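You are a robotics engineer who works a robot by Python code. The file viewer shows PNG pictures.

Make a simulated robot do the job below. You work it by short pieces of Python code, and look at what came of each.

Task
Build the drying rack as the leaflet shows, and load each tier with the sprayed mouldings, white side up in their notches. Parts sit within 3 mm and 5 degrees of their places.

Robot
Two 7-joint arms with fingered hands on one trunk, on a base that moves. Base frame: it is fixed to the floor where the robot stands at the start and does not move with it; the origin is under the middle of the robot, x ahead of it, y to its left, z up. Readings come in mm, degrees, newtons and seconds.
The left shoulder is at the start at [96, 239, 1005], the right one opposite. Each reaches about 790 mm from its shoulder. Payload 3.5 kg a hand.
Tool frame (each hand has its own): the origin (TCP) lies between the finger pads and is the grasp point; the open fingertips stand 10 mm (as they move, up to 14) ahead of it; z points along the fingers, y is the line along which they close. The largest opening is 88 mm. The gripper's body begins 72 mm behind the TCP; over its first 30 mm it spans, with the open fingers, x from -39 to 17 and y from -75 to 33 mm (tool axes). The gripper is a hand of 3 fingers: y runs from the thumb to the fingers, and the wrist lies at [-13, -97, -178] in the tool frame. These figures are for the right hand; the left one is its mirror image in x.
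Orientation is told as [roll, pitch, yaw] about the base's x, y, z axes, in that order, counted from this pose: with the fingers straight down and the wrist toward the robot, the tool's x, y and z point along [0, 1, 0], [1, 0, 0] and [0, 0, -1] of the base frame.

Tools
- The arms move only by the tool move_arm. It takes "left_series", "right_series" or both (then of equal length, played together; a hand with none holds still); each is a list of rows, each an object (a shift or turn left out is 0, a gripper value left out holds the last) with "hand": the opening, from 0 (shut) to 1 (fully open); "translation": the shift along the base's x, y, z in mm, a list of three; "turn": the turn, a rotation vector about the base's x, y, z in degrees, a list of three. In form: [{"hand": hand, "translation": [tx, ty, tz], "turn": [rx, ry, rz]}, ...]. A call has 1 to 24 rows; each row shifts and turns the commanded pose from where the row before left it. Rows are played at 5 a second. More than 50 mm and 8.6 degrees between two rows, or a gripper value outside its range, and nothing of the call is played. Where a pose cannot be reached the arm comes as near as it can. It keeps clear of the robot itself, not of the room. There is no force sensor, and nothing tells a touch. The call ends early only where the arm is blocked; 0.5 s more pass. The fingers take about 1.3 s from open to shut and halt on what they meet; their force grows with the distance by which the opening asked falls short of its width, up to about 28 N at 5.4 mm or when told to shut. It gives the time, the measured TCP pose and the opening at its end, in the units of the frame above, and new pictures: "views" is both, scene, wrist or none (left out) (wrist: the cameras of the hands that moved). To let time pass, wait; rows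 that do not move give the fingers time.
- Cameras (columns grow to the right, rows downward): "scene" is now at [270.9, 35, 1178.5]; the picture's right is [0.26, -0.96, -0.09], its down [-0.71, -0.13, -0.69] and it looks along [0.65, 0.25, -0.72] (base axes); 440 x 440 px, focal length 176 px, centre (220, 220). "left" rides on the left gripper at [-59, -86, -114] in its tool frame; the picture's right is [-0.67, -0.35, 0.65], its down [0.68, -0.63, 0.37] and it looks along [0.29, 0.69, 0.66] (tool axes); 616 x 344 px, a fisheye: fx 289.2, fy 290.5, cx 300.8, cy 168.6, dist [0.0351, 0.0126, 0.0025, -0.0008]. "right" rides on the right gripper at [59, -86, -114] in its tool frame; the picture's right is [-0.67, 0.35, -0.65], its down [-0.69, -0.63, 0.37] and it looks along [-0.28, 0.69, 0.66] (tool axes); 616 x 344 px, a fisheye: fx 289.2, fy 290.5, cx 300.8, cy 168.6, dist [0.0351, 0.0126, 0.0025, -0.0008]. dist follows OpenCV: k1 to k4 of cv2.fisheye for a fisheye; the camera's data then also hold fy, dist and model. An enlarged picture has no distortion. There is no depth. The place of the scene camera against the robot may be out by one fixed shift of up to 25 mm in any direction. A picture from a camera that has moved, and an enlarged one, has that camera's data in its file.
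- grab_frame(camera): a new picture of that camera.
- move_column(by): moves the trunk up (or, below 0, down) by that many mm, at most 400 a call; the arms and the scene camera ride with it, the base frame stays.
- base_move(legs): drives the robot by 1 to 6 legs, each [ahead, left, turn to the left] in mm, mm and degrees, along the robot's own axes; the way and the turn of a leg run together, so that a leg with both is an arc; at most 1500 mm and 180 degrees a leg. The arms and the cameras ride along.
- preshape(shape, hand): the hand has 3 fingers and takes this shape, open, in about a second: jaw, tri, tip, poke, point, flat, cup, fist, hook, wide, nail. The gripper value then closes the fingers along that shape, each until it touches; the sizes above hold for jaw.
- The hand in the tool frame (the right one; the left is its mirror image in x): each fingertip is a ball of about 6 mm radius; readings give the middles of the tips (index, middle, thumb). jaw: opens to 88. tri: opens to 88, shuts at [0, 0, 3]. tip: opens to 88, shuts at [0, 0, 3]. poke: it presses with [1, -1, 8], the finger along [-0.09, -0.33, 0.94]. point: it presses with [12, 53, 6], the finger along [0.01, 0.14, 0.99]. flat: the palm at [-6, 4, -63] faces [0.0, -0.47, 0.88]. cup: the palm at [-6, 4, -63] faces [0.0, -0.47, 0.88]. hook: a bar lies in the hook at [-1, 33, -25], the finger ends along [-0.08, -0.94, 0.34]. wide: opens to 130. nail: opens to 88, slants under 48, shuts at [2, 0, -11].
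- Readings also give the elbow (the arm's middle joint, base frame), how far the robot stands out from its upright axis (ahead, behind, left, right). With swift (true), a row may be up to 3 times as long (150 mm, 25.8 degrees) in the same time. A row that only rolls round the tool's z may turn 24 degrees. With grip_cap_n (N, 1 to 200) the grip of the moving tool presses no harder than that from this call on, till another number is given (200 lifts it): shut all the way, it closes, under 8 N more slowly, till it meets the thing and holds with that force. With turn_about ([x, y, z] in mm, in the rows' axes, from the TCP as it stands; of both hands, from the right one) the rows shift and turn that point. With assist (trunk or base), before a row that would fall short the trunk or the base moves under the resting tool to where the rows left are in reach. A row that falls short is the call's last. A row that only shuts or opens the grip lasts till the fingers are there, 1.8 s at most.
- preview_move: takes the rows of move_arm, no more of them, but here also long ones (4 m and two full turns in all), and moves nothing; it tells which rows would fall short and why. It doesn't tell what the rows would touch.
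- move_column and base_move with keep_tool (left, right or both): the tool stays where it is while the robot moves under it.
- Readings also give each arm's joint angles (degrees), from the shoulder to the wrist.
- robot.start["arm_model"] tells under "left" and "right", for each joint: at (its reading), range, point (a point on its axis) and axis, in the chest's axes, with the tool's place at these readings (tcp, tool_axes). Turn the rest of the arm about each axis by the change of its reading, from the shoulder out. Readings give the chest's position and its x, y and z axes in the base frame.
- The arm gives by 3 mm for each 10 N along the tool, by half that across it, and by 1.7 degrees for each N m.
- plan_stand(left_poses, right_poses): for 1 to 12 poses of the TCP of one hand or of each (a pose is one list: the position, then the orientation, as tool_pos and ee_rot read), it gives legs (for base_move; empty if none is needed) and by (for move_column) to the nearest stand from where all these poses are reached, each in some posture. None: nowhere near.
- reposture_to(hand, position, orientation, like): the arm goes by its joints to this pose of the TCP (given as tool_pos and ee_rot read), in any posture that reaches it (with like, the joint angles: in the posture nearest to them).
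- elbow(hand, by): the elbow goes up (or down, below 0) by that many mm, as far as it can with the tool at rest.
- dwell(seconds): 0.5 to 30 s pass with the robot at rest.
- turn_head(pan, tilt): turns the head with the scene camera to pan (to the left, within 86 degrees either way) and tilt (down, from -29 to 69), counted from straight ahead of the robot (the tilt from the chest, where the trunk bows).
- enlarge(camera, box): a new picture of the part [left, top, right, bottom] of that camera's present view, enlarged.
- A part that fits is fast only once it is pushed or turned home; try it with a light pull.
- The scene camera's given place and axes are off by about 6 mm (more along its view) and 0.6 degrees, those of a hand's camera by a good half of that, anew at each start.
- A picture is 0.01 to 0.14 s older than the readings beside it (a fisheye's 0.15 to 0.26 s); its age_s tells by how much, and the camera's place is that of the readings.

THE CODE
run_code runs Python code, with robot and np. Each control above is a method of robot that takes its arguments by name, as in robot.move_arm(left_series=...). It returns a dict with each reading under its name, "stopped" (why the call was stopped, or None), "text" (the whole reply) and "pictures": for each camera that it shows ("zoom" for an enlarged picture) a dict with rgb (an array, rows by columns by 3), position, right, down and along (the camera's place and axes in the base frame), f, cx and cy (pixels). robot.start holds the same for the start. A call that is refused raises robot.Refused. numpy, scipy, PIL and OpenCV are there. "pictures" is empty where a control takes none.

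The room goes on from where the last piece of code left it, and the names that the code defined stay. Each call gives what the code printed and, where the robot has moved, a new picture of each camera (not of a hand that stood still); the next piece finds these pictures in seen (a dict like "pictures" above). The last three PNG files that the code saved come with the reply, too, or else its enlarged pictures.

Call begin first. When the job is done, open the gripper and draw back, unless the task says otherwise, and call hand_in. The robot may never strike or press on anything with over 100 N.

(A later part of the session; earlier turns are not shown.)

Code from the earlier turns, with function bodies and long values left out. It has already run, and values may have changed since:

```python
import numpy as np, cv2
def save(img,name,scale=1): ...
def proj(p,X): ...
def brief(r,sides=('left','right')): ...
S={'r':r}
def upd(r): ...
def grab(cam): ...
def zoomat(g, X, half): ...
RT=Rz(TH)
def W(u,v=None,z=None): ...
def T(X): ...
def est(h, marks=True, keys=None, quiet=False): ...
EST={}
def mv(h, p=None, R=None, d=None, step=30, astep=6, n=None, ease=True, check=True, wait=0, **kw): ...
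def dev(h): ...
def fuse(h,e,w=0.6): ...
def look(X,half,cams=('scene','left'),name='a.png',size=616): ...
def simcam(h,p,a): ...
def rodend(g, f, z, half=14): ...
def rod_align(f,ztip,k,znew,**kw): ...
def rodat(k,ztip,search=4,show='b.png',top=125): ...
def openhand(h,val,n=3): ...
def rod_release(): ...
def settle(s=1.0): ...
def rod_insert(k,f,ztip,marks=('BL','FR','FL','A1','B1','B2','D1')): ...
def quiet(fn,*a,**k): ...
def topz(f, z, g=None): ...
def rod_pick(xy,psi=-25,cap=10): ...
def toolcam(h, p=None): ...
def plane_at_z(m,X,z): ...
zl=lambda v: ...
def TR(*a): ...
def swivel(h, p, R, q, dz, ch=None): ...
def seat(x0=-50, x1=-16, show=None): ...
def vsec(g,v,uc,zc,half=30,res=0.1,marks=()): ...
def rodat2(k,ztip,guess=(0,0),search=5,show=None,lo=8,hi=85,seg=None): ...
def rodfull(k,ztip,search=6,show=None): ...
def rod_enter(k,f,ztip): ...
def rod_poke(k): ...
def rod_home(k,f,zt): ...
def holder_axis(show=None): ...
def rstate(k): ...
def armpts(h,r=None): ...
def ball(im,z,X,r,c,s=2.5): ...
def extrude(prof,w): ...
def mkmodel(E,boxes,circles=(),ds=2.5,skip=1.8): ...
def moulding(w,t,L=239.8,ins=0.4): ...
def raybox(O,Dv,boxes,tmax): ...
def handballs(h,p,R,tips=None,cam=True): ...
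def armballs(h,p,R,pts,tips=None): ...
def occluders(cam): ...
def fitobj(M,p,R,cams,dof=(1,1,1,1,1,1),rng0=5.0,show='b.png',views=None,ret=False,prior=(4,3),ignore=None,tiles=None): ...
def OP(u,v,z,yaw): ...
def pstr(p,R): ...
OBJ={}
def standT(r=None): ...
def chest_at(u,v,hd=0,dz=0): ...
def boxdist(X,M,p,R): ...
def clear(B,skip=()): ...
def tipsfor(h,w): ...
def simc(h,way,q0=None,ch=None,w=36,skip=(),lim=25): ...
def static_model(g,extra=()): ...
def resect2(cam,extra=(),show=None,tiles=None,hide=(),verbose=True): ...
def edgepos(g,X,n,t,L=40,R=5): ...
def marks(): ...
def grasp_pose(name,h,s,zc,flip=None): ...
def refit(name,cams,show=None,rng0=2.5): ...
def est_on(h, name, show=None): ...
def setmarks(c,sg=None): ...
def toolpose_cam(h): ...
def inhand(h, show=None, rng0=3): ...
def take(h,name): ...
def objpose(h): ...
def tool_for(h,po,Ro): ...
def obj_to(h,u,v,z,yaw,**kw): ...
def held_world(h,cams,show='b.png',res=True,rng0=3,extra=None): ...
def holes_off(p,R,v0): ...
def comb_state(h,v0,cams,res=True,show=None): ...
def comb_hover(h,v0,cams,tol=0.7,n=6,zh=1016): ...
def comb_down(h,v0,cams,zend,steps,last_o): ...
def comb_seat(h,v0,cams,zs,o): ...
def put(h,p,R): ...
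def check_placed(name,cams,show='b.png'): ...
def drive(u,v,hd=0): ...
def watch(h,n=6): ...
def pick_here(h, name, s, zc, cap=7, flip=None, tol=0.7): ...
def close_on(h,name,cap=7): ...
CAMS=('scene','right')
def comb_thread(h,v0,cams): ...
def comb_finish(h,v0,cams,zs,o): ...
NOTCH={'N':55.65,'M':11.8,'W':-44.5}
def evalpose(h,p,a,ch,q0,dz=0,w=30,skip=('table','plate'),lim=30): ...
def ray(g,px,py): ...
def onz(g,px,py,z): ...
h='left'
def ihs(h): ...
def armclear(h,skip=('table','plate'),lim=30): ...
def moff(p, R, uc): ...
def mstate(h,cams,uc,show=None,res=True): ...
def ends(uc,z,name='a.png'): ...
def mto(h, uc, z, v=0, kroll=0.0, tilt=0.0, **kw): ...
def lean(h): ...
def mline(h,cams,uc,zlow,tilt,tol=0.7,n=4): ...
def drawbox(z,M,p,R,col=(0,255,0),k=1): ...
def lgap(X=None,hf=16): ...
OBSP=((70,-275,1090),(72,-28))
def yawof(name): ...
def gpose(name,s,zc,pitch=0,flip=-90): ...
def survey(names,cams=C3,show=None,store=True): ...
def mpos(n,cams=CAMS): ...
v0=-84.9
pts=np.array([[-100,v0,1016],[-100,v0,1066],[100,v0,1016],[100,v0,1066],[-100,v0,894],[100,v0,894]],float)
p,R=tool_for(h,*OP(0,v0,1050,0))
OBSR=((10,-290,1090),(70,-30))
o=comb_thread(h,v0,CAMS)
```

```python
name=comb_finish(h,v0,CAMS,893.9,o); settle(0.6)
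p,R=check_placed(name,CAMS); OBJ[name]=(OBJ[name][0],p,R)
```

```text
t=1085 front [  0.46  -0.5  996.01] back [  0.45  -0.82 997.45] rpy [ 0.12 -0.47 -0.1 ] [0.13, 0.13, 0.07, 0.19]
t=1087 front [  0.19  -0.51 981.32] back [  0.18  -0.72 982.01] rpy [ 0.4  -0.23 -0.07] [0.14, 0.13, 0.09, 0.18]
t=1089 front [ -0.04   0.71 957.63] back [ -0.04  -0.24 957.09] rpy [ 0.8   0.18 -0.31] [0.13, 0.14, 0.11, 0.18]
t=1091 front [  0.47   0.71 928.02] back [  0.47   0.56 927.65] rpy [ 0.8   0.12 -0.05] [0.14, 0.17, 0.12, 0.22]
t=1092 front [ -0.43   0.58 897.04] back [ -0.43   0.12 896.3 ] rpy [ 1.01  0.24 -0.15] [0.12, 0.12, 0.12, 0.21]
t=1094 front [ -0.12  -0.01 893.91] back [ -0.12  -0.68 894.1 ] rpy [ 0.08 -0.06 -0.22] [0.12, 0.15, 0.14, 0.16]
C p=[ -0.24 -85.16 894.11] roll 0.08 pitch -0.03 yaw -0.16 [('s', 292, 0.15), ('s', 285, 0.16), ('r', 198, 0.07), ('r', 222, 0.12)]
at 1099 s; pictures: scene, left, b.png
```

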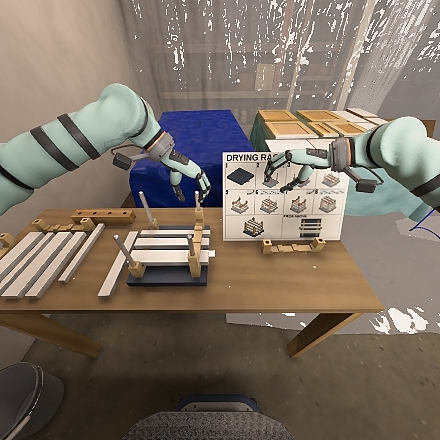

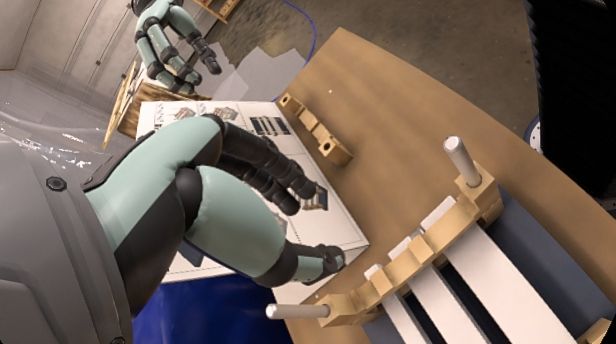

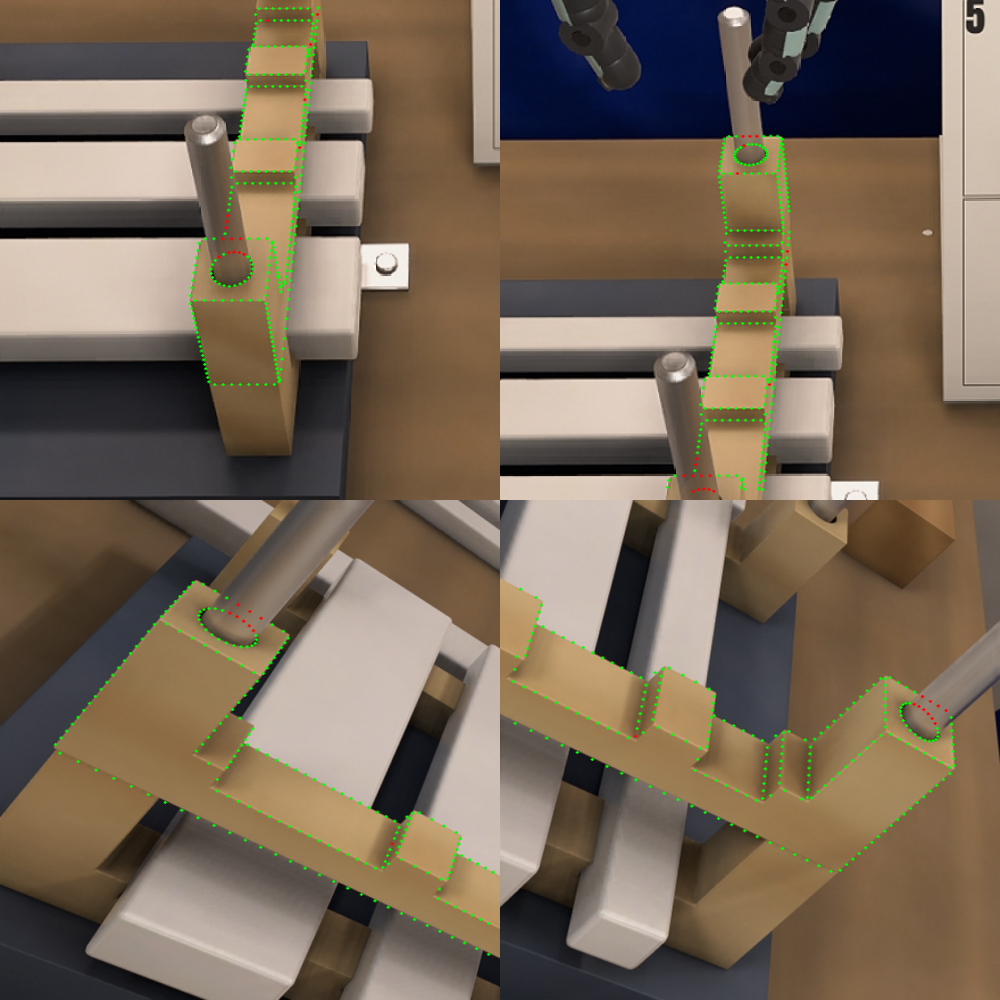

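```python
mv(h,(-10,-40,1080),(-45,),step=25); mv(h,(-10,20,1080),(0,),step=25)
drive(-600,-500); upd(robot.turn_head(pan=0,tilt=45)); EST[h]=est(h,marks=False)
p,R=refit('D',('left',),rng0=3); print('D',pstr(p,R),S['fit'][0],'was',pstr(*OBJ['D'][1:])); OBJ['D']=(OBJ['D'][0],p,R)
p,R=grasp_pose('D',h,-3,11.5); print(p)
simc(h,[(p+[0,0,120],(R,)),(p,(R,))],w=31)
mv(h,p+[0,0,120],R,wait=0.7); fuse(h,est(h,marks=False),0.5)
p,R=pick_here(h,'D',-3,11.5)
mv(h,p+[0,0,30],R,step=15,wait=0.7); fuse(h,est(h,marks=False),0.5)
p,R=pick_here(h,'D',-3,11.5); print(p,T(EST[h][0]))
look(p,50,cams=('scene','left','right'),size=500)
```

```text
stand [-600.4 -495.     0.1]
est left cam [ -57.73 -339.4  1079.08] read [ -57.84 -337.96 1079.64] drot [-0.05  0.04  0.04]
D p=[  12.59 -397.71  819.9 ] roll 0.00 pitch 0.00 yaw 92.37 [('l', 224, 0.14), ('l', 215, 0.14)] was p=[  11.16 -396.91  819.9 ] roll 0.00 pitch 0.00 yaw 91.16
[  12.714 -400.708  831.4  ]
[  13. -401.  951.]  [ 97.  46. -85.  89.  82. -78.  98.] err 0.0 m 54 elb [-241. -157. 1182.] {}
[  13. -401.  831.]  [ 85.  39. -89.  82.  66. -68. 101.] err 0.0 m 57 elb [-237. -171. 1112.] {'D': (2.5, 11), 'leaf': (7.9, 2), 'table': (1.5, 0)}
est left cam [  11.65 -401.47  950.32] read [  13.51 -401.59  950.64] drot [ 0.01  0.03 -0.07]
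seen at p=[  13.35 -396.54  819.9 ] roll 0.00 pitch 0.00 yaw 92.62 dz 0.85 [('l', 184, 0.07), ('l', 221, 0.12)]
est left cam [  13.45 -401.09  862.82] read [  12.23 -400.6   862.04] drot [ 0.05 -0.09 -0.06]
seen at p=[  13.76 -396.32  819.9 ] roll 0.00 pitch 0.00 yaw 92.45 dz 0.18 [('l', 171, 0.05), ('l', 109, 0.07)]
[  13.89  -399.315  831.4  ] [  13.166 -400.192  862.021]
at 1113 s; pictures: scene, right, left, a.png
```

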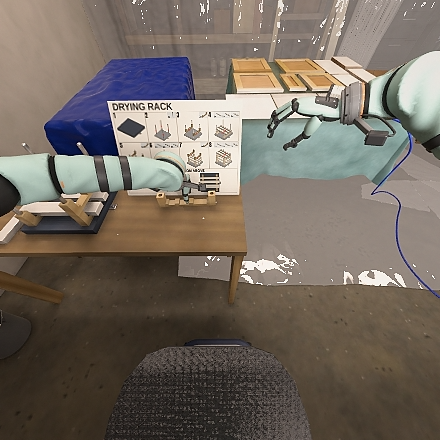

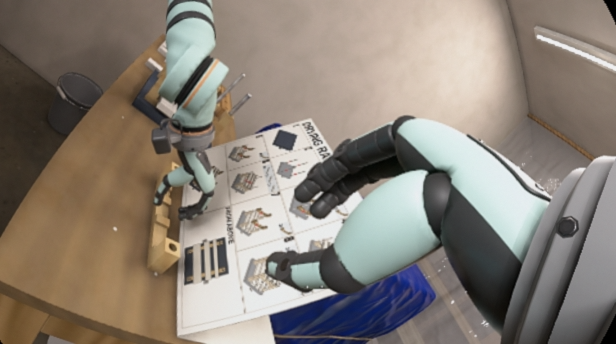

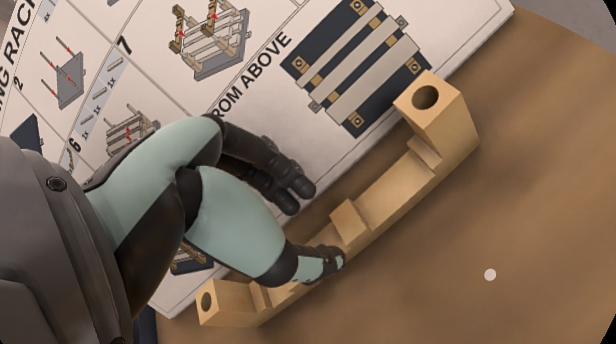

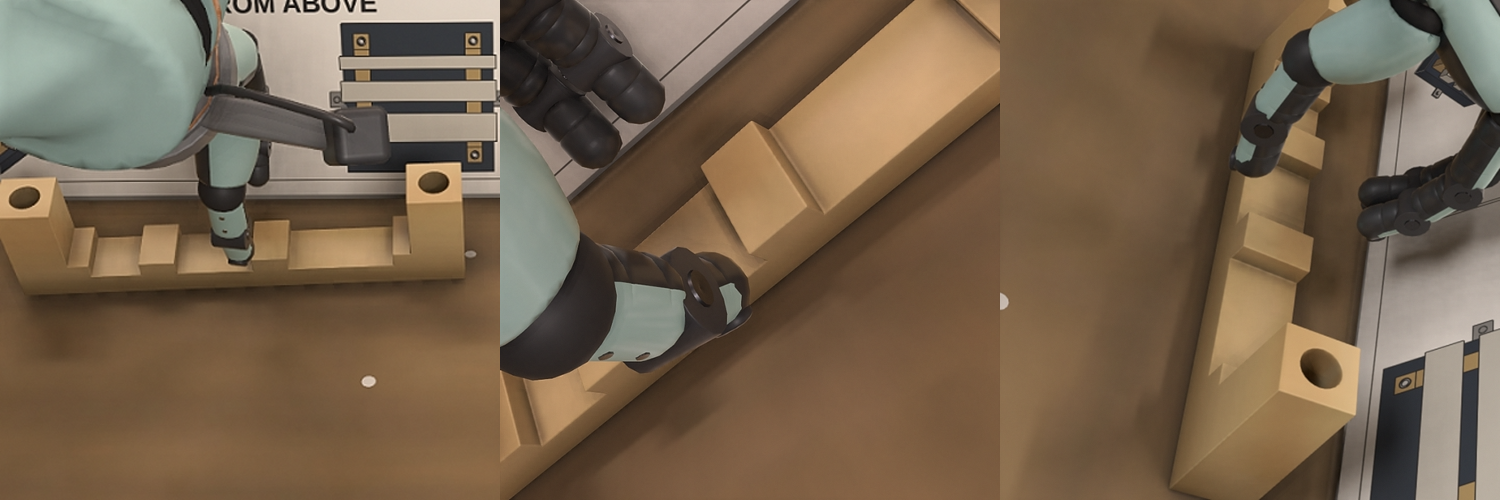

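```python
mv(h,p+[-2,0,10],R,step=6,wait=0.6); z1=cv2.resize(zoomat(grab('right'),W(p+[20,0,5]),30)['rgb'],(500,500)); print(dev(h))
mv(h,p+[-2,0,0],R,step=3,wait=0.6); z2=cv2.resize(zoomat(grab('right'),W(p+[20,0,5]),30)['rgb'],(500,500)); print(dev(h))
z3=cv2.resize(zoomat(grab('left'),W(p+[20,0,0]),40)['rgb'],(500,500)); save(np.hstack([z1,z2,z3]),'a.png')
p2,R2=pick_here(h,'D',-3,11.5); print(p2,T(EST[h][0]))
```

```text
(array([-0.6,  1.5, -0.9]), array([0.1 , 0.1 , 0.36]))
(array([1.4, 1.1, 0.1]), array([0.1 , 0.1 , 0.36]))
seen at p=[  12.65 -397.45  819.9 ] roll 0.00 pitch 0.00 yaw 92.21 dz 0.09 [('l', 199, 0.09), ('l', 99, 0.11)]
[  12.762 -400.445  831.4  ] [  11.89  -399.315  831.457]
at 1117 s; pictures: scene, left, a.png
```

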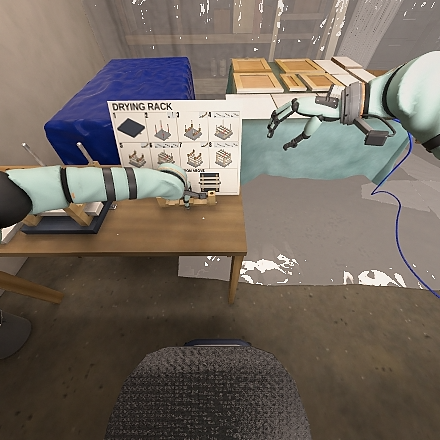

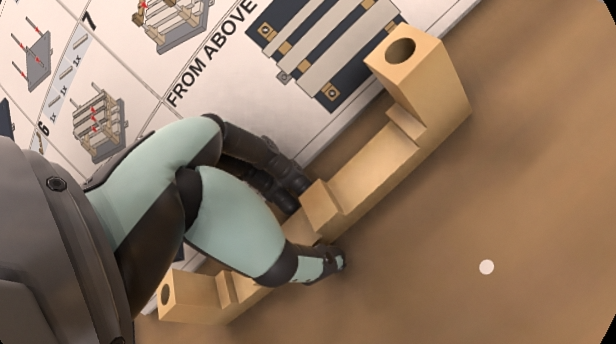

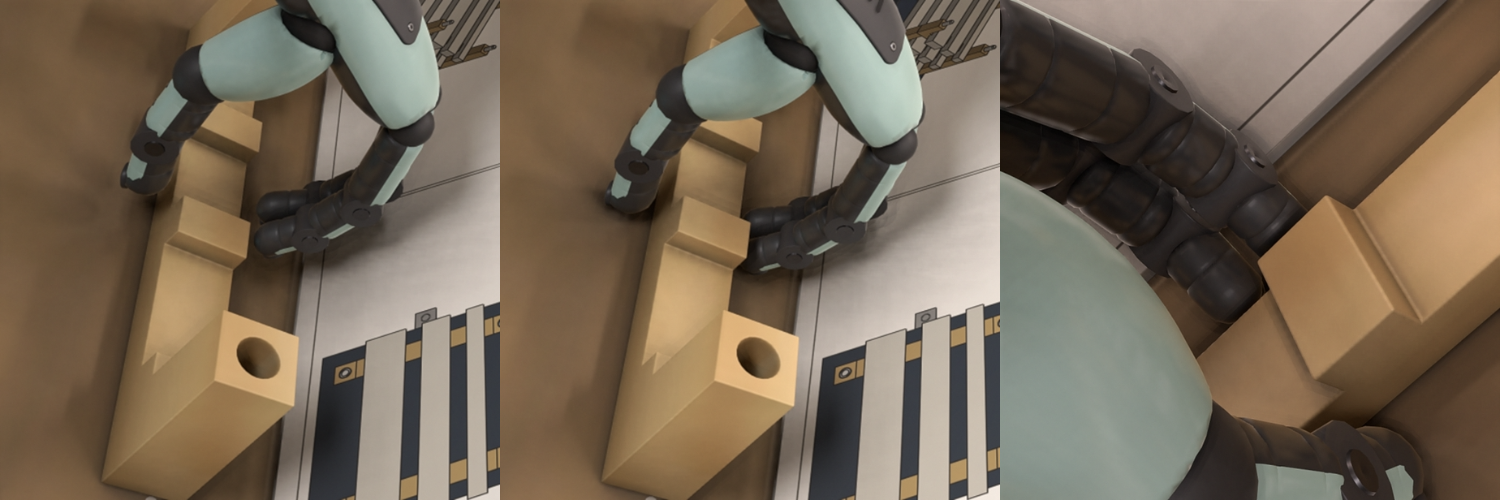

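```python
close_on(h,'D',6)
mv(h,d=[-3,0,10],step=3,wait=0.6); print(ihs(h))
mv(h,d=[-15,0,50],step=8,wait=0.5); print(ihs(h))
mv(h,(-20,-380,1075),step=15,wait=0.6); print(ihs(h))
drive(-553,-100); upd(robot.turn_head(pan=15,tilt=35)); print(ihs(h))
v0=84.9
p,R=tool_for(h,*OP(0,v0,1045,0)); print(p)
simc(h,[((-10,50,1075),(-45,)),(p,(R,)),(p-[0,0,151],(R,))],w=22,skip=('table','plate'),lim=40)
pts=np.array([[-100,v0,1016],[-100,v0,1066],[100,v0,1016],[100,v0,1066],[-100,v0,894],[100,v0,894]],float)
print(T(EST['right'][0]).round(),proj(grab('right'),W(pts)).round().astype(int).tolist())
```

```text
closed 21.1 [[-4.4, 16.2, 2.8], [10.5, 16.2, 3.6], [-0.7, -16.5, 2.2]]
((array([ 0.29, -0.78, -0.23]), array([ 1.42, -0.03, -0.7 ])), [('l', 189, 0.12), ('l', 102, 0.12)])
t=1120.1 p [ 1.88  0.08 11.41] rpy(world) [ 1.49  1.59 93.04] [('l', 179, 0.12), ('l', 92, 0.1)] tips [[-4.4, 16.2, 2.8], [10.5, 16.2, 3.6], [-0.7, -16.5, 2.2]]
t=1122.7 p [ 1.69  0.15 11.89] rpy(world) [-0.07  1.02 93.63] [('l', 188, 0.12), ('l', 99, 0.14)] tips [[-4.4, 16.2, 2.8], [10.5, 16.2, 3.6], [-0.8, -16.4, 2.5]]
t=1126.5 p [ 2.11  0.16 11.9 ] rpy(world) [ 0.09  1.29 92.15] [('l', 172, 0.14), ('l', 112, 0.12)] tips [[-4.4, 16.2, 2.8], [10.5, 16.2, 3.6], [-0.4, -17.0, 2.9]]
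stand [-555.6 -105.9   -0.1]
t=1131.2 p [ 1.82  0.16 11.83] rpy(world) [ 0.33  1.22 93.16] [('l', 184, 0.12), ('l', 89, 0.08)] tips [[-4.4, 16.2, 2.8], [10.5, 16.2, 3.6], [-0.4, -17.0, 2.9]]
[  -2.093   85.113 1056.788]
[ -10.   50. 1075.] (-45,) [ 94.  71. -66. 101. 117. -71.  28.] err 0.0 m 42 elb [-264.  335. 1210.] {}
[  -2.   85. 1057.]  [ 87.  63. -57.  78. 150. -96. -27.] err 0.0 m 13 elb [-239.  316. 1171.] {}
[ -2.  85. 906.]  [ 70.  58. -57.  79. 136. -81. -40.] err 0.0 m 27 elb [-246.  318. 1093.] {'M9': (22.6, 22), 'B': (34.1, 0), 'M6': (26.3, 0)}
[   9. -260. 1090.] [[157, 47], [179, 22], [250, 126], [271, 106], [112, 106], [205, 171]]
at 1131 s; pictures: scene, right, left, 6324_zoom.png, 6332_zoom.png, 6333_zoom.png
```

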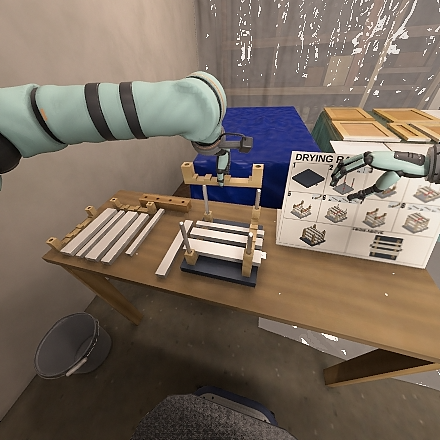

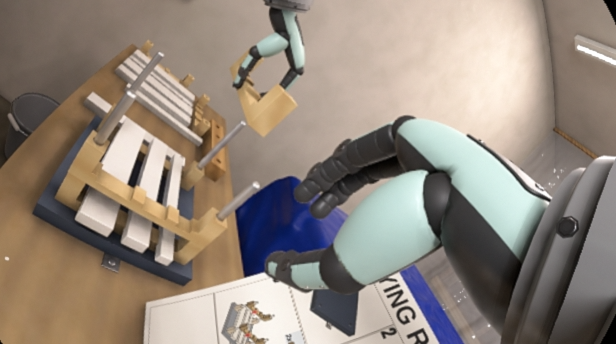

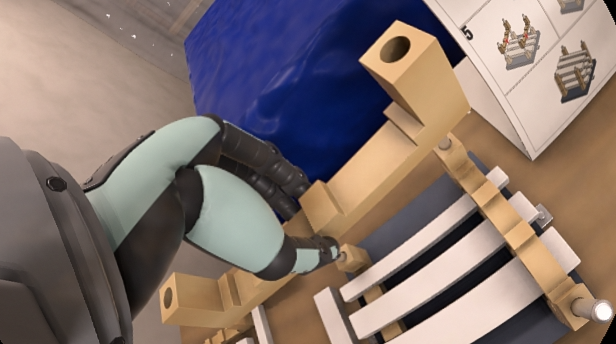

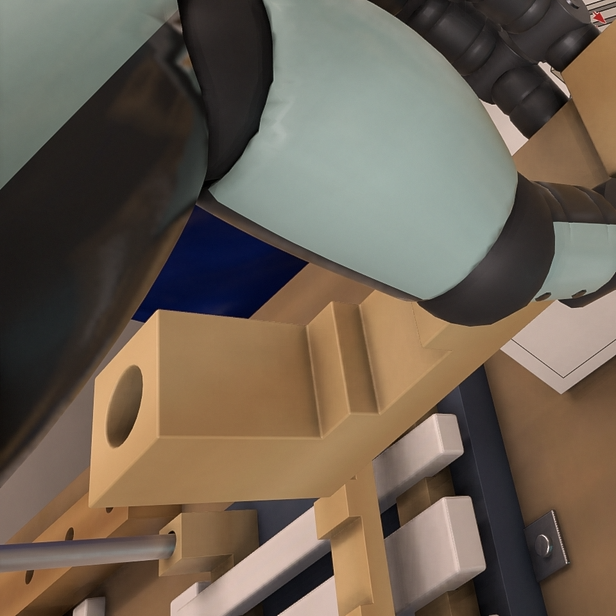

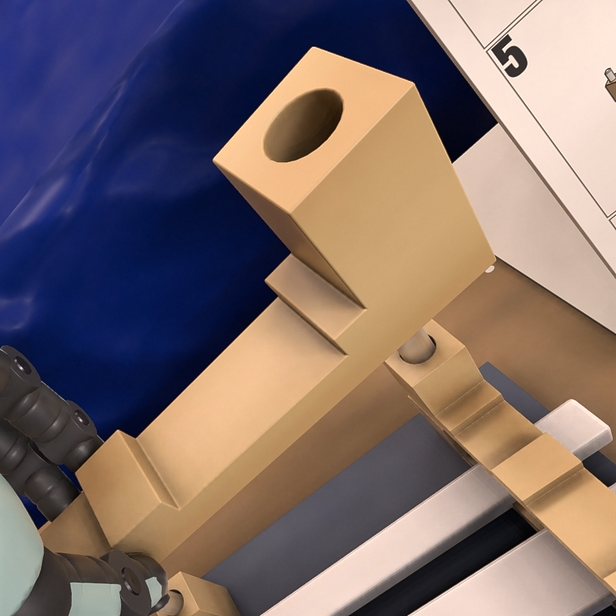

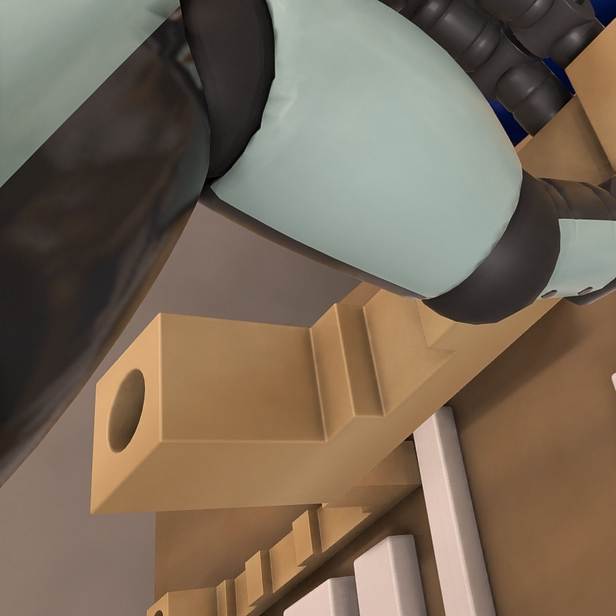

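```python
mv(h,(-10,50,1075),(-45,),step=15,astep=4); obj_to(h,0,v0,1045,0,step=12,astep=4,wait=0.5); print(ihs(h))
obj_to(h,0,v0,1026,0,step=6,astep=1.5,wait=0.6); print(ihs(h))
o,e=comb_state(h,v0,CAMS,res='v',show='b.png'); brief(S['r'],(h,))
if max(i[2] for i in S['fit'][0])<0.3:
    o=comb_thread(h,v0,CAMS); print(armclear(h))
```

```text
t=1137.7 p [ 1.8   0.12 11.98] rpy(world) [0.28 0.06 0.22] [('l', 180, 0.08), ('l', 109, 0.05)] tips [[-4.4, 16.2, 2.8], [10.5, 16.2, 3.6], [-0.4, -17.0, 2.9]]
t=1139.6 p [ 1.81  0.09 11.94] rpy(world) [-0.02  0.02 -0.01] [('l', 179, 0.08), ('l', 100, 0.07)] tips [[-4.4, 16.2, 2.8], [10.5, 16.2, 3.6], [-0.4, -17.0, 2.9]]
resect2 scene [ 0.02 -0.32  0.31  0.01 -0.03  0.02] [('s', 201, 0.13), ('s', 220, 0.16), ('s', 340, 0.13), ('s', 310, 0.12), ('s', 332, 0.11)]
resect2 right [ 0.51  0.3   0.19  0.02  0.02 -0.07] [('r', 193, 0.08), ('r', 447, 0.13), ('r', 247, 0.09), ('r', 487, 0.12), ('r', 368, 0.11)]
t=1140 front [  -1.46    1.4  1026.04] back [  -1.47    0.27 1025.01] rpy [ 0.26  0.34 -0.37] [0.15, 0.13, 0.12, 0.16]
t=1139.6 stopped=None base=[140.3, -28.1, 7.9] chest=[164.6, -25.3, 1135.3]
 left pos=[660.1, 237.4, 1035.6] rot=[1.1, -0.5, -82.9] w=18.7 q=[84.1, 63.1, -56.4, 80.2, 148.5, -94.0, -27.9] elbow=[390.0, 439.2, 1160.6]
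t=1141 front [  -0.22   -0.66 1018.49] back [  -0.22   -0.26 1019.18] rpy [-0.1  -0.23  0.13] [0.14, 0.11, 0.14, 0.17]
t=1142 front [   0.05    0.53 1015.5 ] back [   0.05    0.93 1016.16] rpy [-0.1  -0.22  0.13] [0.14, 0.13, 0.14, 0.19]
t=1143 front [  -0.48   -0.24 1016.81] back [  -0.48    0.13 1015.8 ] rpy [-0.2   0.33  0.12] [0.16, 0.16, 0.16, 0.19]
t=1145 front [   0.33   -0.62 1013.52] back [   0.33   -0.27 1012.52] rpy [-0.2   0.32  0.11] [0.12, 0.12, 0.12, 0.19]
t=1146 front [   0.4    -0.37 1009.98] back [   0.39   -0.55 1008.21] rpy [-0.2   0.58 -0.06] [0.13, 0.13, 0.14, 0.17]
t=1148 front [   0.13    0.06 1005.49] back [   0.12    0.39 1004.32] rpy [-0.19  0.38  0.11] [0.11, 0.13, 0.13, 0.19]
{}
at 1148 s; pictures: scene, left, b.png
```

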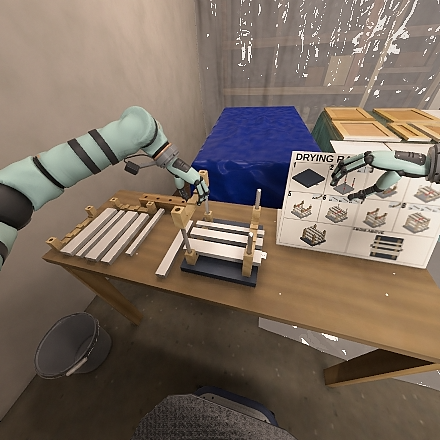

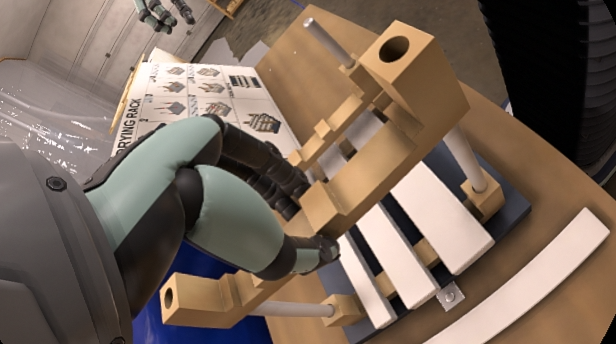

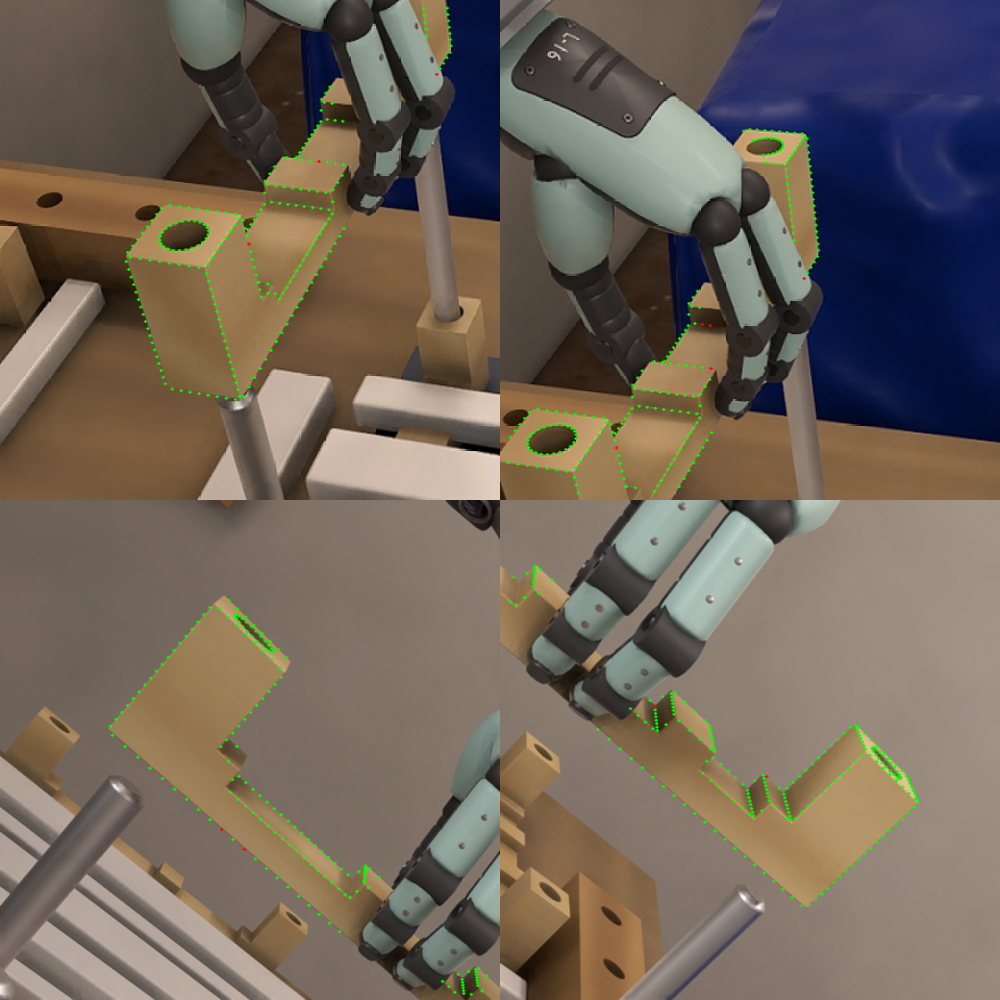

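```python
name=comb_finish(h,v0,CAMS,893.9,o); settle(0.6)
p,R=check_placed(name,CAMS,show=None); OBJ[name]=(OBJ[name][0],p,R)
look((0,0,900),130,cams=CAMS,size=616)
```

```text
t=1150 front [ -0.18   0.54 998.05] back [ -0.18   0.36 997.1 ] rpy [-0.91  0.31 -0.06] [0.12, 0.12, 0.14, 0.21]
t=1151 front [ -0.25  -0.56 984.23] back [ -0.31  -0.62 979.71] rpy [-1.17  1.47 -0.02] [0.16, 0.13, 0.15, 0.21]
t=1153 front [ -0.55   0.79 958.41] back [ -0.57   0.46 956.18] rpy [ 0.15  0.73 -0.11] [0.15, 0.12, 0.12, 0.19]
t=1155 front [ -0.26   0.39 927.72] back [ -0.26   0.12 927.24] rpy [-0.21  0.16 -0.09] [0.18, 0.15, 0.12, 0.19]
t=1157 front [  0.71   0.65 896.59] back [  0.68   0.5  899.47] rpy [ 0.18 -0.94 -0.05] [0.14, 0.16, 0.1, 0.14]
t=1158 front [  0.17  -0.06 895.8 ] back [  0.14  -0.03 898.81] rpy [-0.31 -0.98  0.01] [0.14, 0.15, 0.09, 0.17]
t=1159 front [ -0.6   -0.5  896.34] back [ -0.6   -0.31 896.68] rpy [-0.61 -0.11  0.06] [0.16, 0.14, 0.11, 0.17]
t=1160 front [  0.17   0.2  893.76] back [  0.17   0.71 894.01] rpy [ 0.14 -0.08  0.17] [0.19, 0.13, 0.12, 0.14]
D p=[  0.1   85.39 893.98] roll 0.27 pitch -0.05 yaw 0.04 [('s', 326, 0.13), ('s', 341, 0.13), ('r', 221, 0.1), ('r', 244, 0.14)]
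at 1165 s; pictures: scene, left, a.png
```

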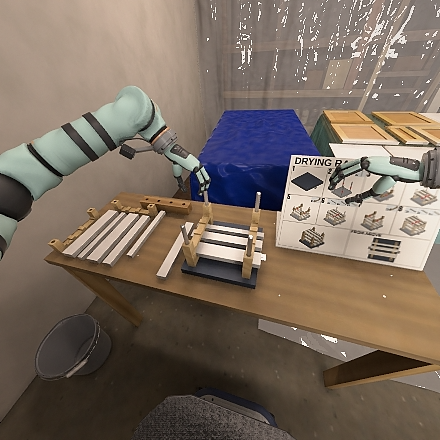

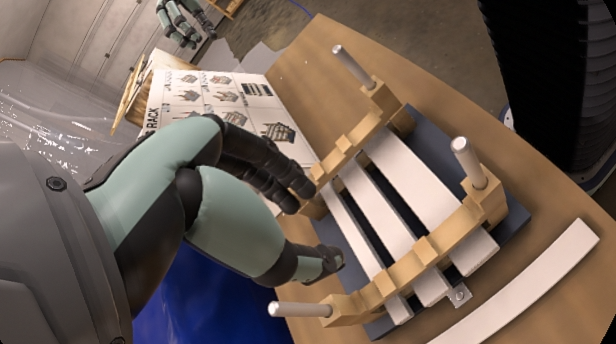

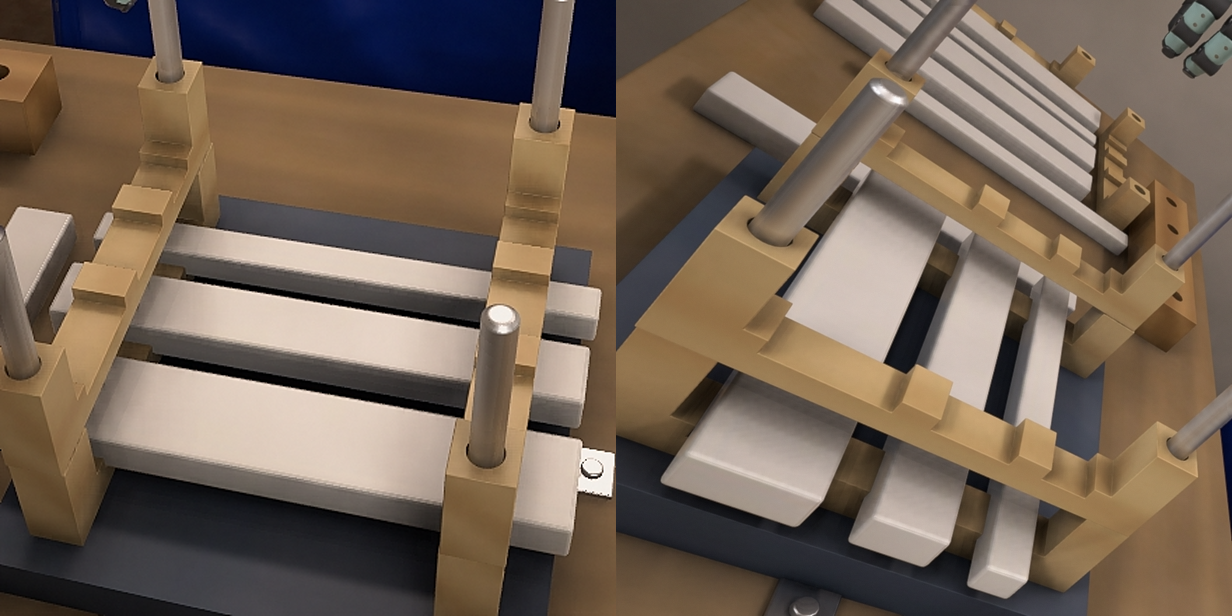

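```python
OBJ['C']=(OBJ['C'][0],)+OP(-0.2,-85.15,894.0,-0.1); OBJ['D']=(OBJ['D'][0],)+OP(0.1,85.35,893.95,0)
mv(h,d=[0,0,15],step=15)
drive(-560,200); upd(robot.turn_head(pan=0,tilt=45))
def approach(name,s,zc,pitch,hand,flip=-90,side=0.0):
    # open, come over the part, refine on it twice, stop 14 mm above the grip pose
    upd(robot.move_arm(**{h+'_series':[{'hand':hand}]*2},grip_cap_n=200))
    p,R=gpose(name,s,zc,pitch,flip)
    simc(h,[(p+[0,0,130],(R,)),(p,(R,))],w=hand*88-1.5,lim=20)
    mv(h,p+[0,0,130],R,step=25,wait=0.7); fuse(h,est(h,marks=False,quiet=True),0.6)
    pick_here(h,name,s,zc,flip=flip); p,R=gpose(name,s,zc,pitch,flip)
    mv(h,p+[0,0,45],R,step=20,wait=0.7); fuse(h,est(h,marks=False,quiet=True),0.4)
    pick_here(h,name,s,zc,flip=flip); p,R=gpose(name,s,zc,pitch,flip); p=p+side*(RT.T@R[:,1])*[1,1,0]
    mv(h,p+[0,0,14],R,step=8,wait=0.6); print(p,S['r'][h+'_fingertips'])
    look(p,50,cams=('scene','left','right'),size=500); return p,R
p,R=approach('M4',-2,14,0,0.44)
```

```text
stand [-558.5  198.     0.5]
[-32. 368. 964.]  [ 74.  60. -57.  87. 138. -83. -30.] err 0.0 m 26 elb [-255.  629. 1125.] {}
[-32. 368. 834.]  [ 62.  52. -58.  80. 127. -74. -42.] err 0.0 m 37 elb [-261.  614. 1055.] {'M3': (2.6, 23), 'M4': (2.0, 11), 'table': (4.0, 11), 'M5': (9.1, 2)}
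seen at p=[-29.39 367.68 819.9 ] roll 0.00 pitch 0.00 yaw 0.19 dz -1.51 [('l', 106, 0.17), ('l', 109, 0.09)]
seen at p=[-30.2  367.06 819.9 ] roll 0.00 pitch 0.00 yaw 0.08 dz 0.25 [('l', 107, 0.09), ('l', 76, 0.07)]
[-32.198 367.061 833.9  ] [[-4.6, 25.6, 2.8], [9.2, 25.5, 3.1], [-0.1, -26.1, 3.2]]
at 1177 s; pictures: scene, right, left, a.png
```

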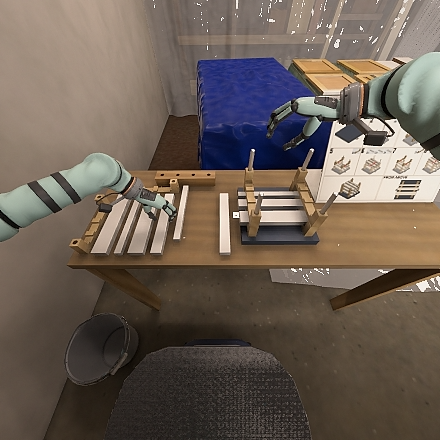

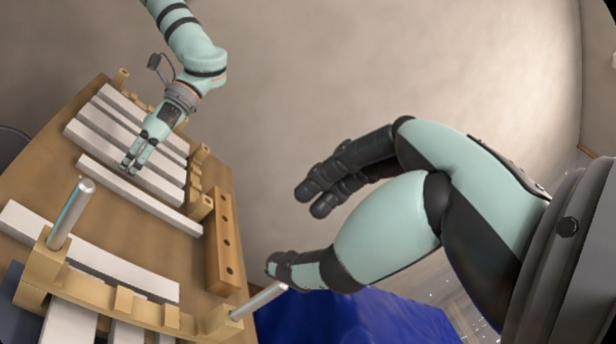

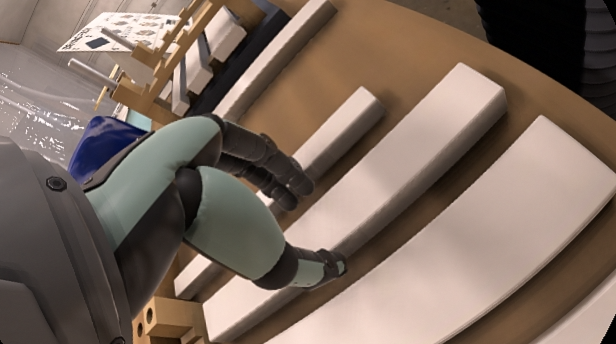

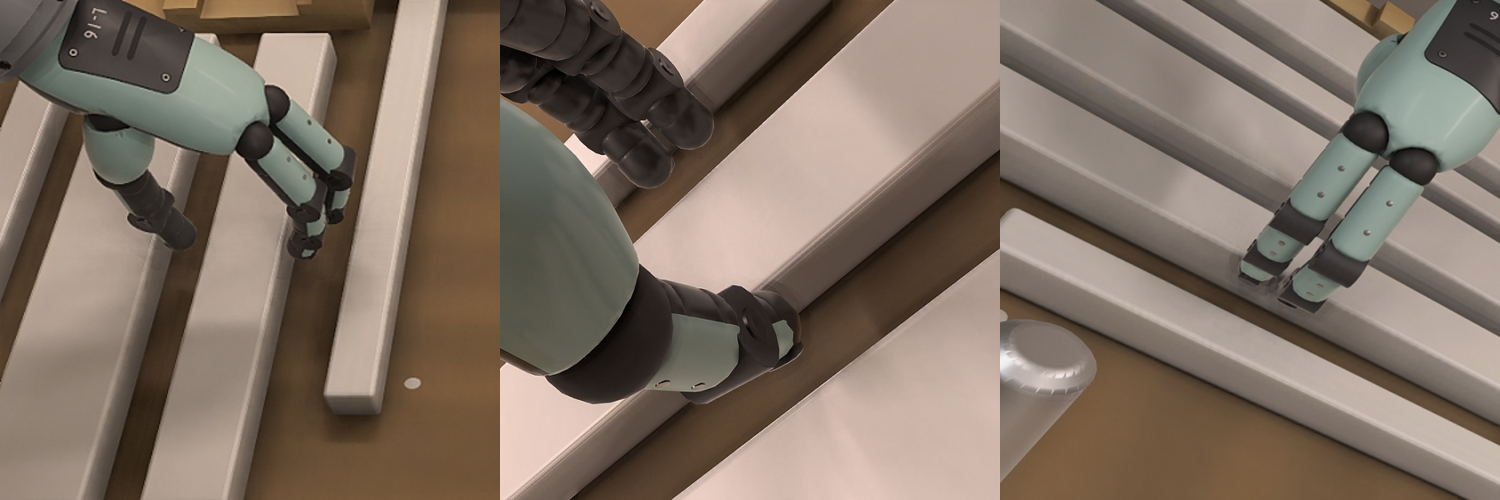

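```python
def grip_lift(name,p,R,cap=6,away=(0,0)):
    mv(h,p,R,step=4,wait=0.6); d=dev(h); print(d)
    if d[0][2]>2.2: raise RuntimeError('hand stands high')
    close_on(h,name,cap)
    mv(h,d=[0,0,10],step=3,wait=0.6); print(ihs(h))
    mv(h,d=[away[0],away[1],60],step=8,wait=0.5); print(ihs(h))
def carry_to_rack(uc,pitch=0):
    mv(h,d=[0,0,80],step=15)
    mv(h,(-20,330,1075),(-70,pitch),step=15,astep=4); mv(h,(-35,330,1075),(0,pitch),step=15,astep=4,wait=0.6); print(ihs(h))
    drive(-553,-135); upd(robot.turn_head(pan=10,tilt=40)); print(ihs(h))
    mto(h,uc,1045,step=15,astep=2,wait=0.6); print(ihs(h),lean(h)); brief(S['r'],(h,))
grip_lift('M4',p,R,6,(-5,0))
uc=NOTCH['M']; carry_to_rack(uc)
mv('right',*OBSP,step=15,wait=0.6)
mstate(h,CAMS,uc,show='b.png',res='v')
p,R=EST[h]; simc(h,[(T(p)-[0,0,70],(R,)),(T(p)-[0,0,140],(R,))],w=30,skip=('table','plate'),lim=40)
```

```text
(array([ 0.4,  0.7, -0.6]), array([0.  , 0.  , 0.23]))
closed 27.9 [[-4.9, 20.1, 2.9], [9.2, 20.8, 3.3], [-0.7, -19.7, 2.4]]
((array([ 1.17,  0.41, -0.29]), array([ 0.96, -0.03, -0.24])), [('l', 94, 0.04), ('l', 61, 0.04)])
t=1182.8 p [ 3.69  0.12 13.91] rpy(world) [ 0.49  0.82 -0.93] [('l', 93, 0.07), ('l', 56, 0.06)] tips [[-4.9, 20.1, 2.9], [9.0, 19.8, 3.5], [0.8, -19.6, 3.5]]
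t=1185.4 p [ 3.64 -0.01 13.68] rpy(world) [ 1.04  0.97 -0.47] [('l', 95, 0.07), ('l', 59, 0.07)] tips [[-4.9, 20.1, 2.9], [9.7, 20.9, 2.8], [0.8, -19.6, 3.5]]
t=1194.0 p [ 2.95  0.08 14.1 ] rpy(world) [ 1.08  1.18 90.21] [('l', 94, 0.05), ('l', 61, 0.05)] tips [[-4.9, 20.1, 2.9], [9.5, 19.0, 2.6], [0.3, -19.8, 3.3]]
stand [-553.4 -132.6    0.1]
t=1198.6 p [ 2.05  0.93 15.13] rpy(world) [-2.19  2.63 90.43] [('l', 93, 0.05), ('l', 56, 0.04)] tips [[-4.9, 20.1, 2.9], [9.8, 19.7, 4.4], [0.1, -19.5, 2.9]]
t=1200.3 p [ 2.84 -0.02 14.35] rpy(world) [ 0.89  0.89 89.6 ] [('l', 95, 0.05), ('l', 56, 0.05)] tips [[-4.9, 20.1, 2.9], [9.8, 19.7, 4.4], [0.1, -19.5, 2.9]] [ 2.8  0.2 -0.5]
t=1200.3 stopped=None base=[146.2, -54.3, 8.1] chest=[160.9, -54.4, 1149.9]
 left pos=[686.7, 154.1, 1059.3] rot=[2.9, -0.1, 7.5] w=25.6 q=[104.8, 58.9, -81.0, 103.4, 95.7, -88.8, 96.5] elbow=[407.8, 369.4, 1250.2]
resect2 scene [-0.05  0.08  0.06  0.01  0.    0.02] [('s', 333, 0.14), ('s', 203, 0.15), ('s', 467, 0.15), ('s', 307, 0.15), ('s', 365, 0.14)]
resect2 right [-0.38  0.8   1.45 -0.13  0.01 -0.04] [('r', 357, 0.11), ('r', 567, 0.15), ('r', 346, 0.11), ('r', 506, 0.14), ('r', 375, 0.12)]
t=1203 du(L,R) [ 0.99 -2.6 ] z [1044.66 1046.19] v 0.59 roll -0.3 [('s', 80, 0.22), ('s', 93, 0.09), ('r', 59, 0.1), ('r', 49, 0.1)] {}
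[ 11.  -3. 990.]  [ 97.  57. -83. 104.  85. -84.  99.] err 0.0 m 39 elb [-222.  251. 1212.] {}
[ 11.  -3. 920.]  [ 90.  53. -86. 103.  74. -79. 102.] err 0.0 m 41 elb [-216.  247. 1172.] {'FR': (7.8, 41), 'M9': (36.8, 0), 'M6': (38.5, 22)}
at 1203 s; pictures: scene, right, left, b.png
```

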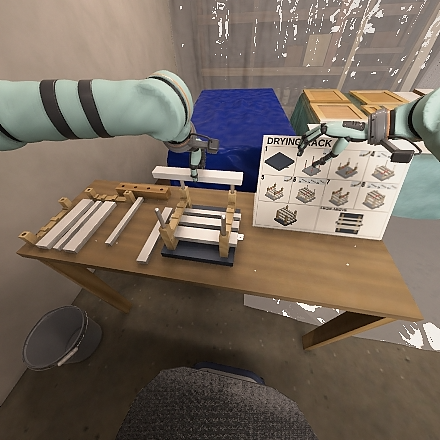

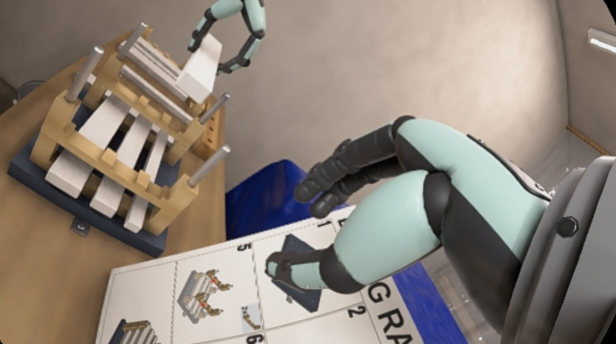

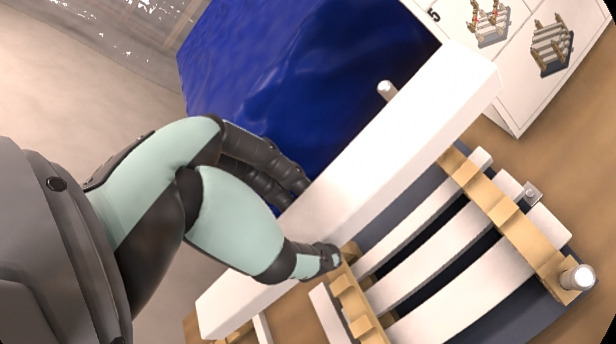

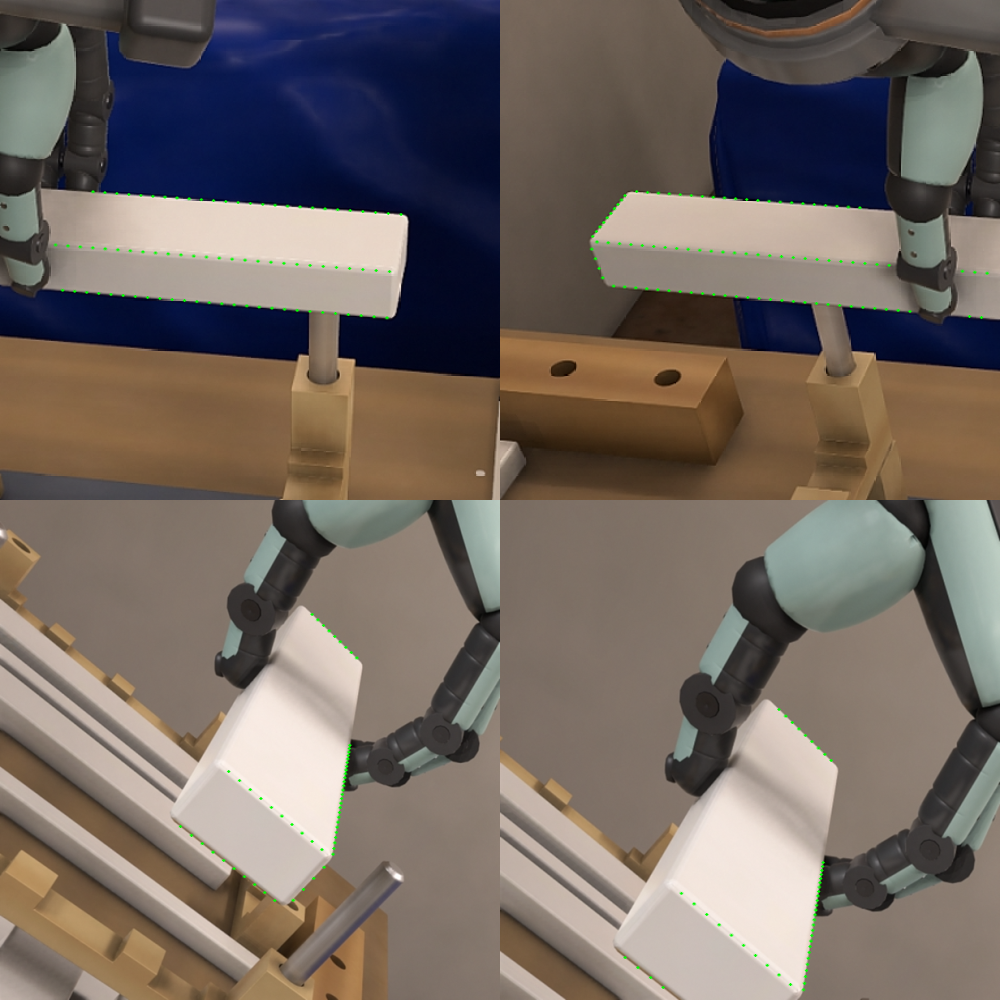

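```python
zb=904.9
mto(h,uc,975,step=12,astep=1.5,wait=0.6); mstate(h,CAMS,uc)
mto(h,uc,zb+25,step=10,astep=1.5,wait=0.6); mstate(h,CAMS,uc)
upd(robot.move_arm(left_series=[{'hand':0.0}],grip_cap_n=4.5)); settle(0.6); mstate(h,CAMS,uc)
print(mline(h,CAMS,uc,zb+10,0,tol=0.6),lean(h),dev(h))
save(np.hstack([lgap((uc-16,84,zb+7),18),lgap((uc-16,-84,zb+7),18),cv2.resize(zoomat(grab('right'),W(-88,-75,1025),45)['rgb'],(500,500))]),'a.png')
```

```text
t=1205 du(L,R) [-1.3   3.16] z [975.69 976.2 ] v 0.07 roll -0.3 [('s', 82, 0.11), ('s', 99, 0.1), ('r', 101, 0.12), ('r', 65, 0.09)] {}
t=1207 du(L,R) [ 1.94 -2.3 ] z [929.86 930.55] v -0.13 roll -0.1 [('s', 71, 0.12), ('s', 91, 0.06), ('r', 83, 0.06), ('r', 49, 0.08)] {'FR': (29.4, 41)}
t=1208 du(L,R) [-0.95 -0.6 ] z [931.32 930.04] v -0.43 roll -0.6 [('s', 71, 0.07), ('s', 85, 0.07), ('r', 81, 0.05), ('r', 47, 0.04)] {'FR': (29.4, 41)}
t=1210 du(L,R) [0.54 0.89] z [914.02 914.1 ] v 1.35 roll -0.2 [('s', 68, 0.07), ('s', 78, 0.11), ('r', 75, 0.08), ('r', 44, 0.07)] {'FR': (14.8, 41)}
t=1211 du(L,R) [0.69 0.3 ] z [912.79 914.58] v -0.30 roll 0.9 [('s', 67, 0.11), ('s', 77, 0.08), ('r', 72, 0.09), ('r', 39, 0.09)] {'FR': (15.2, 41)}
t=1212 du(L,R) [-0.09 -0.64] z [914.81 915.6 ] v -0.25 roll 1.5 [('s', 69, 0.08), ('s', 82, 0.11), ('r', 74, 0.09), ('r', 43, 0.09)] {'FR': (15.4, 41)}
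t=1214 du(L,R) [ 3.11 -1.89] z [915.5  913.95] v 0.88 roll 1.1 [('s', 70, 0.15), ('s', 84, 0.06), ('r', 68, 0.14), ('r', 41, 0.13)] {'FR': (14.7, 41)}
False [ 4.   0.2 -0.7] (array([1.7, 1.4, 0.6]), array([ 0.12,  0.01, -0.2 ]))
at 1213 s; pictures: scene, left, a.png
```

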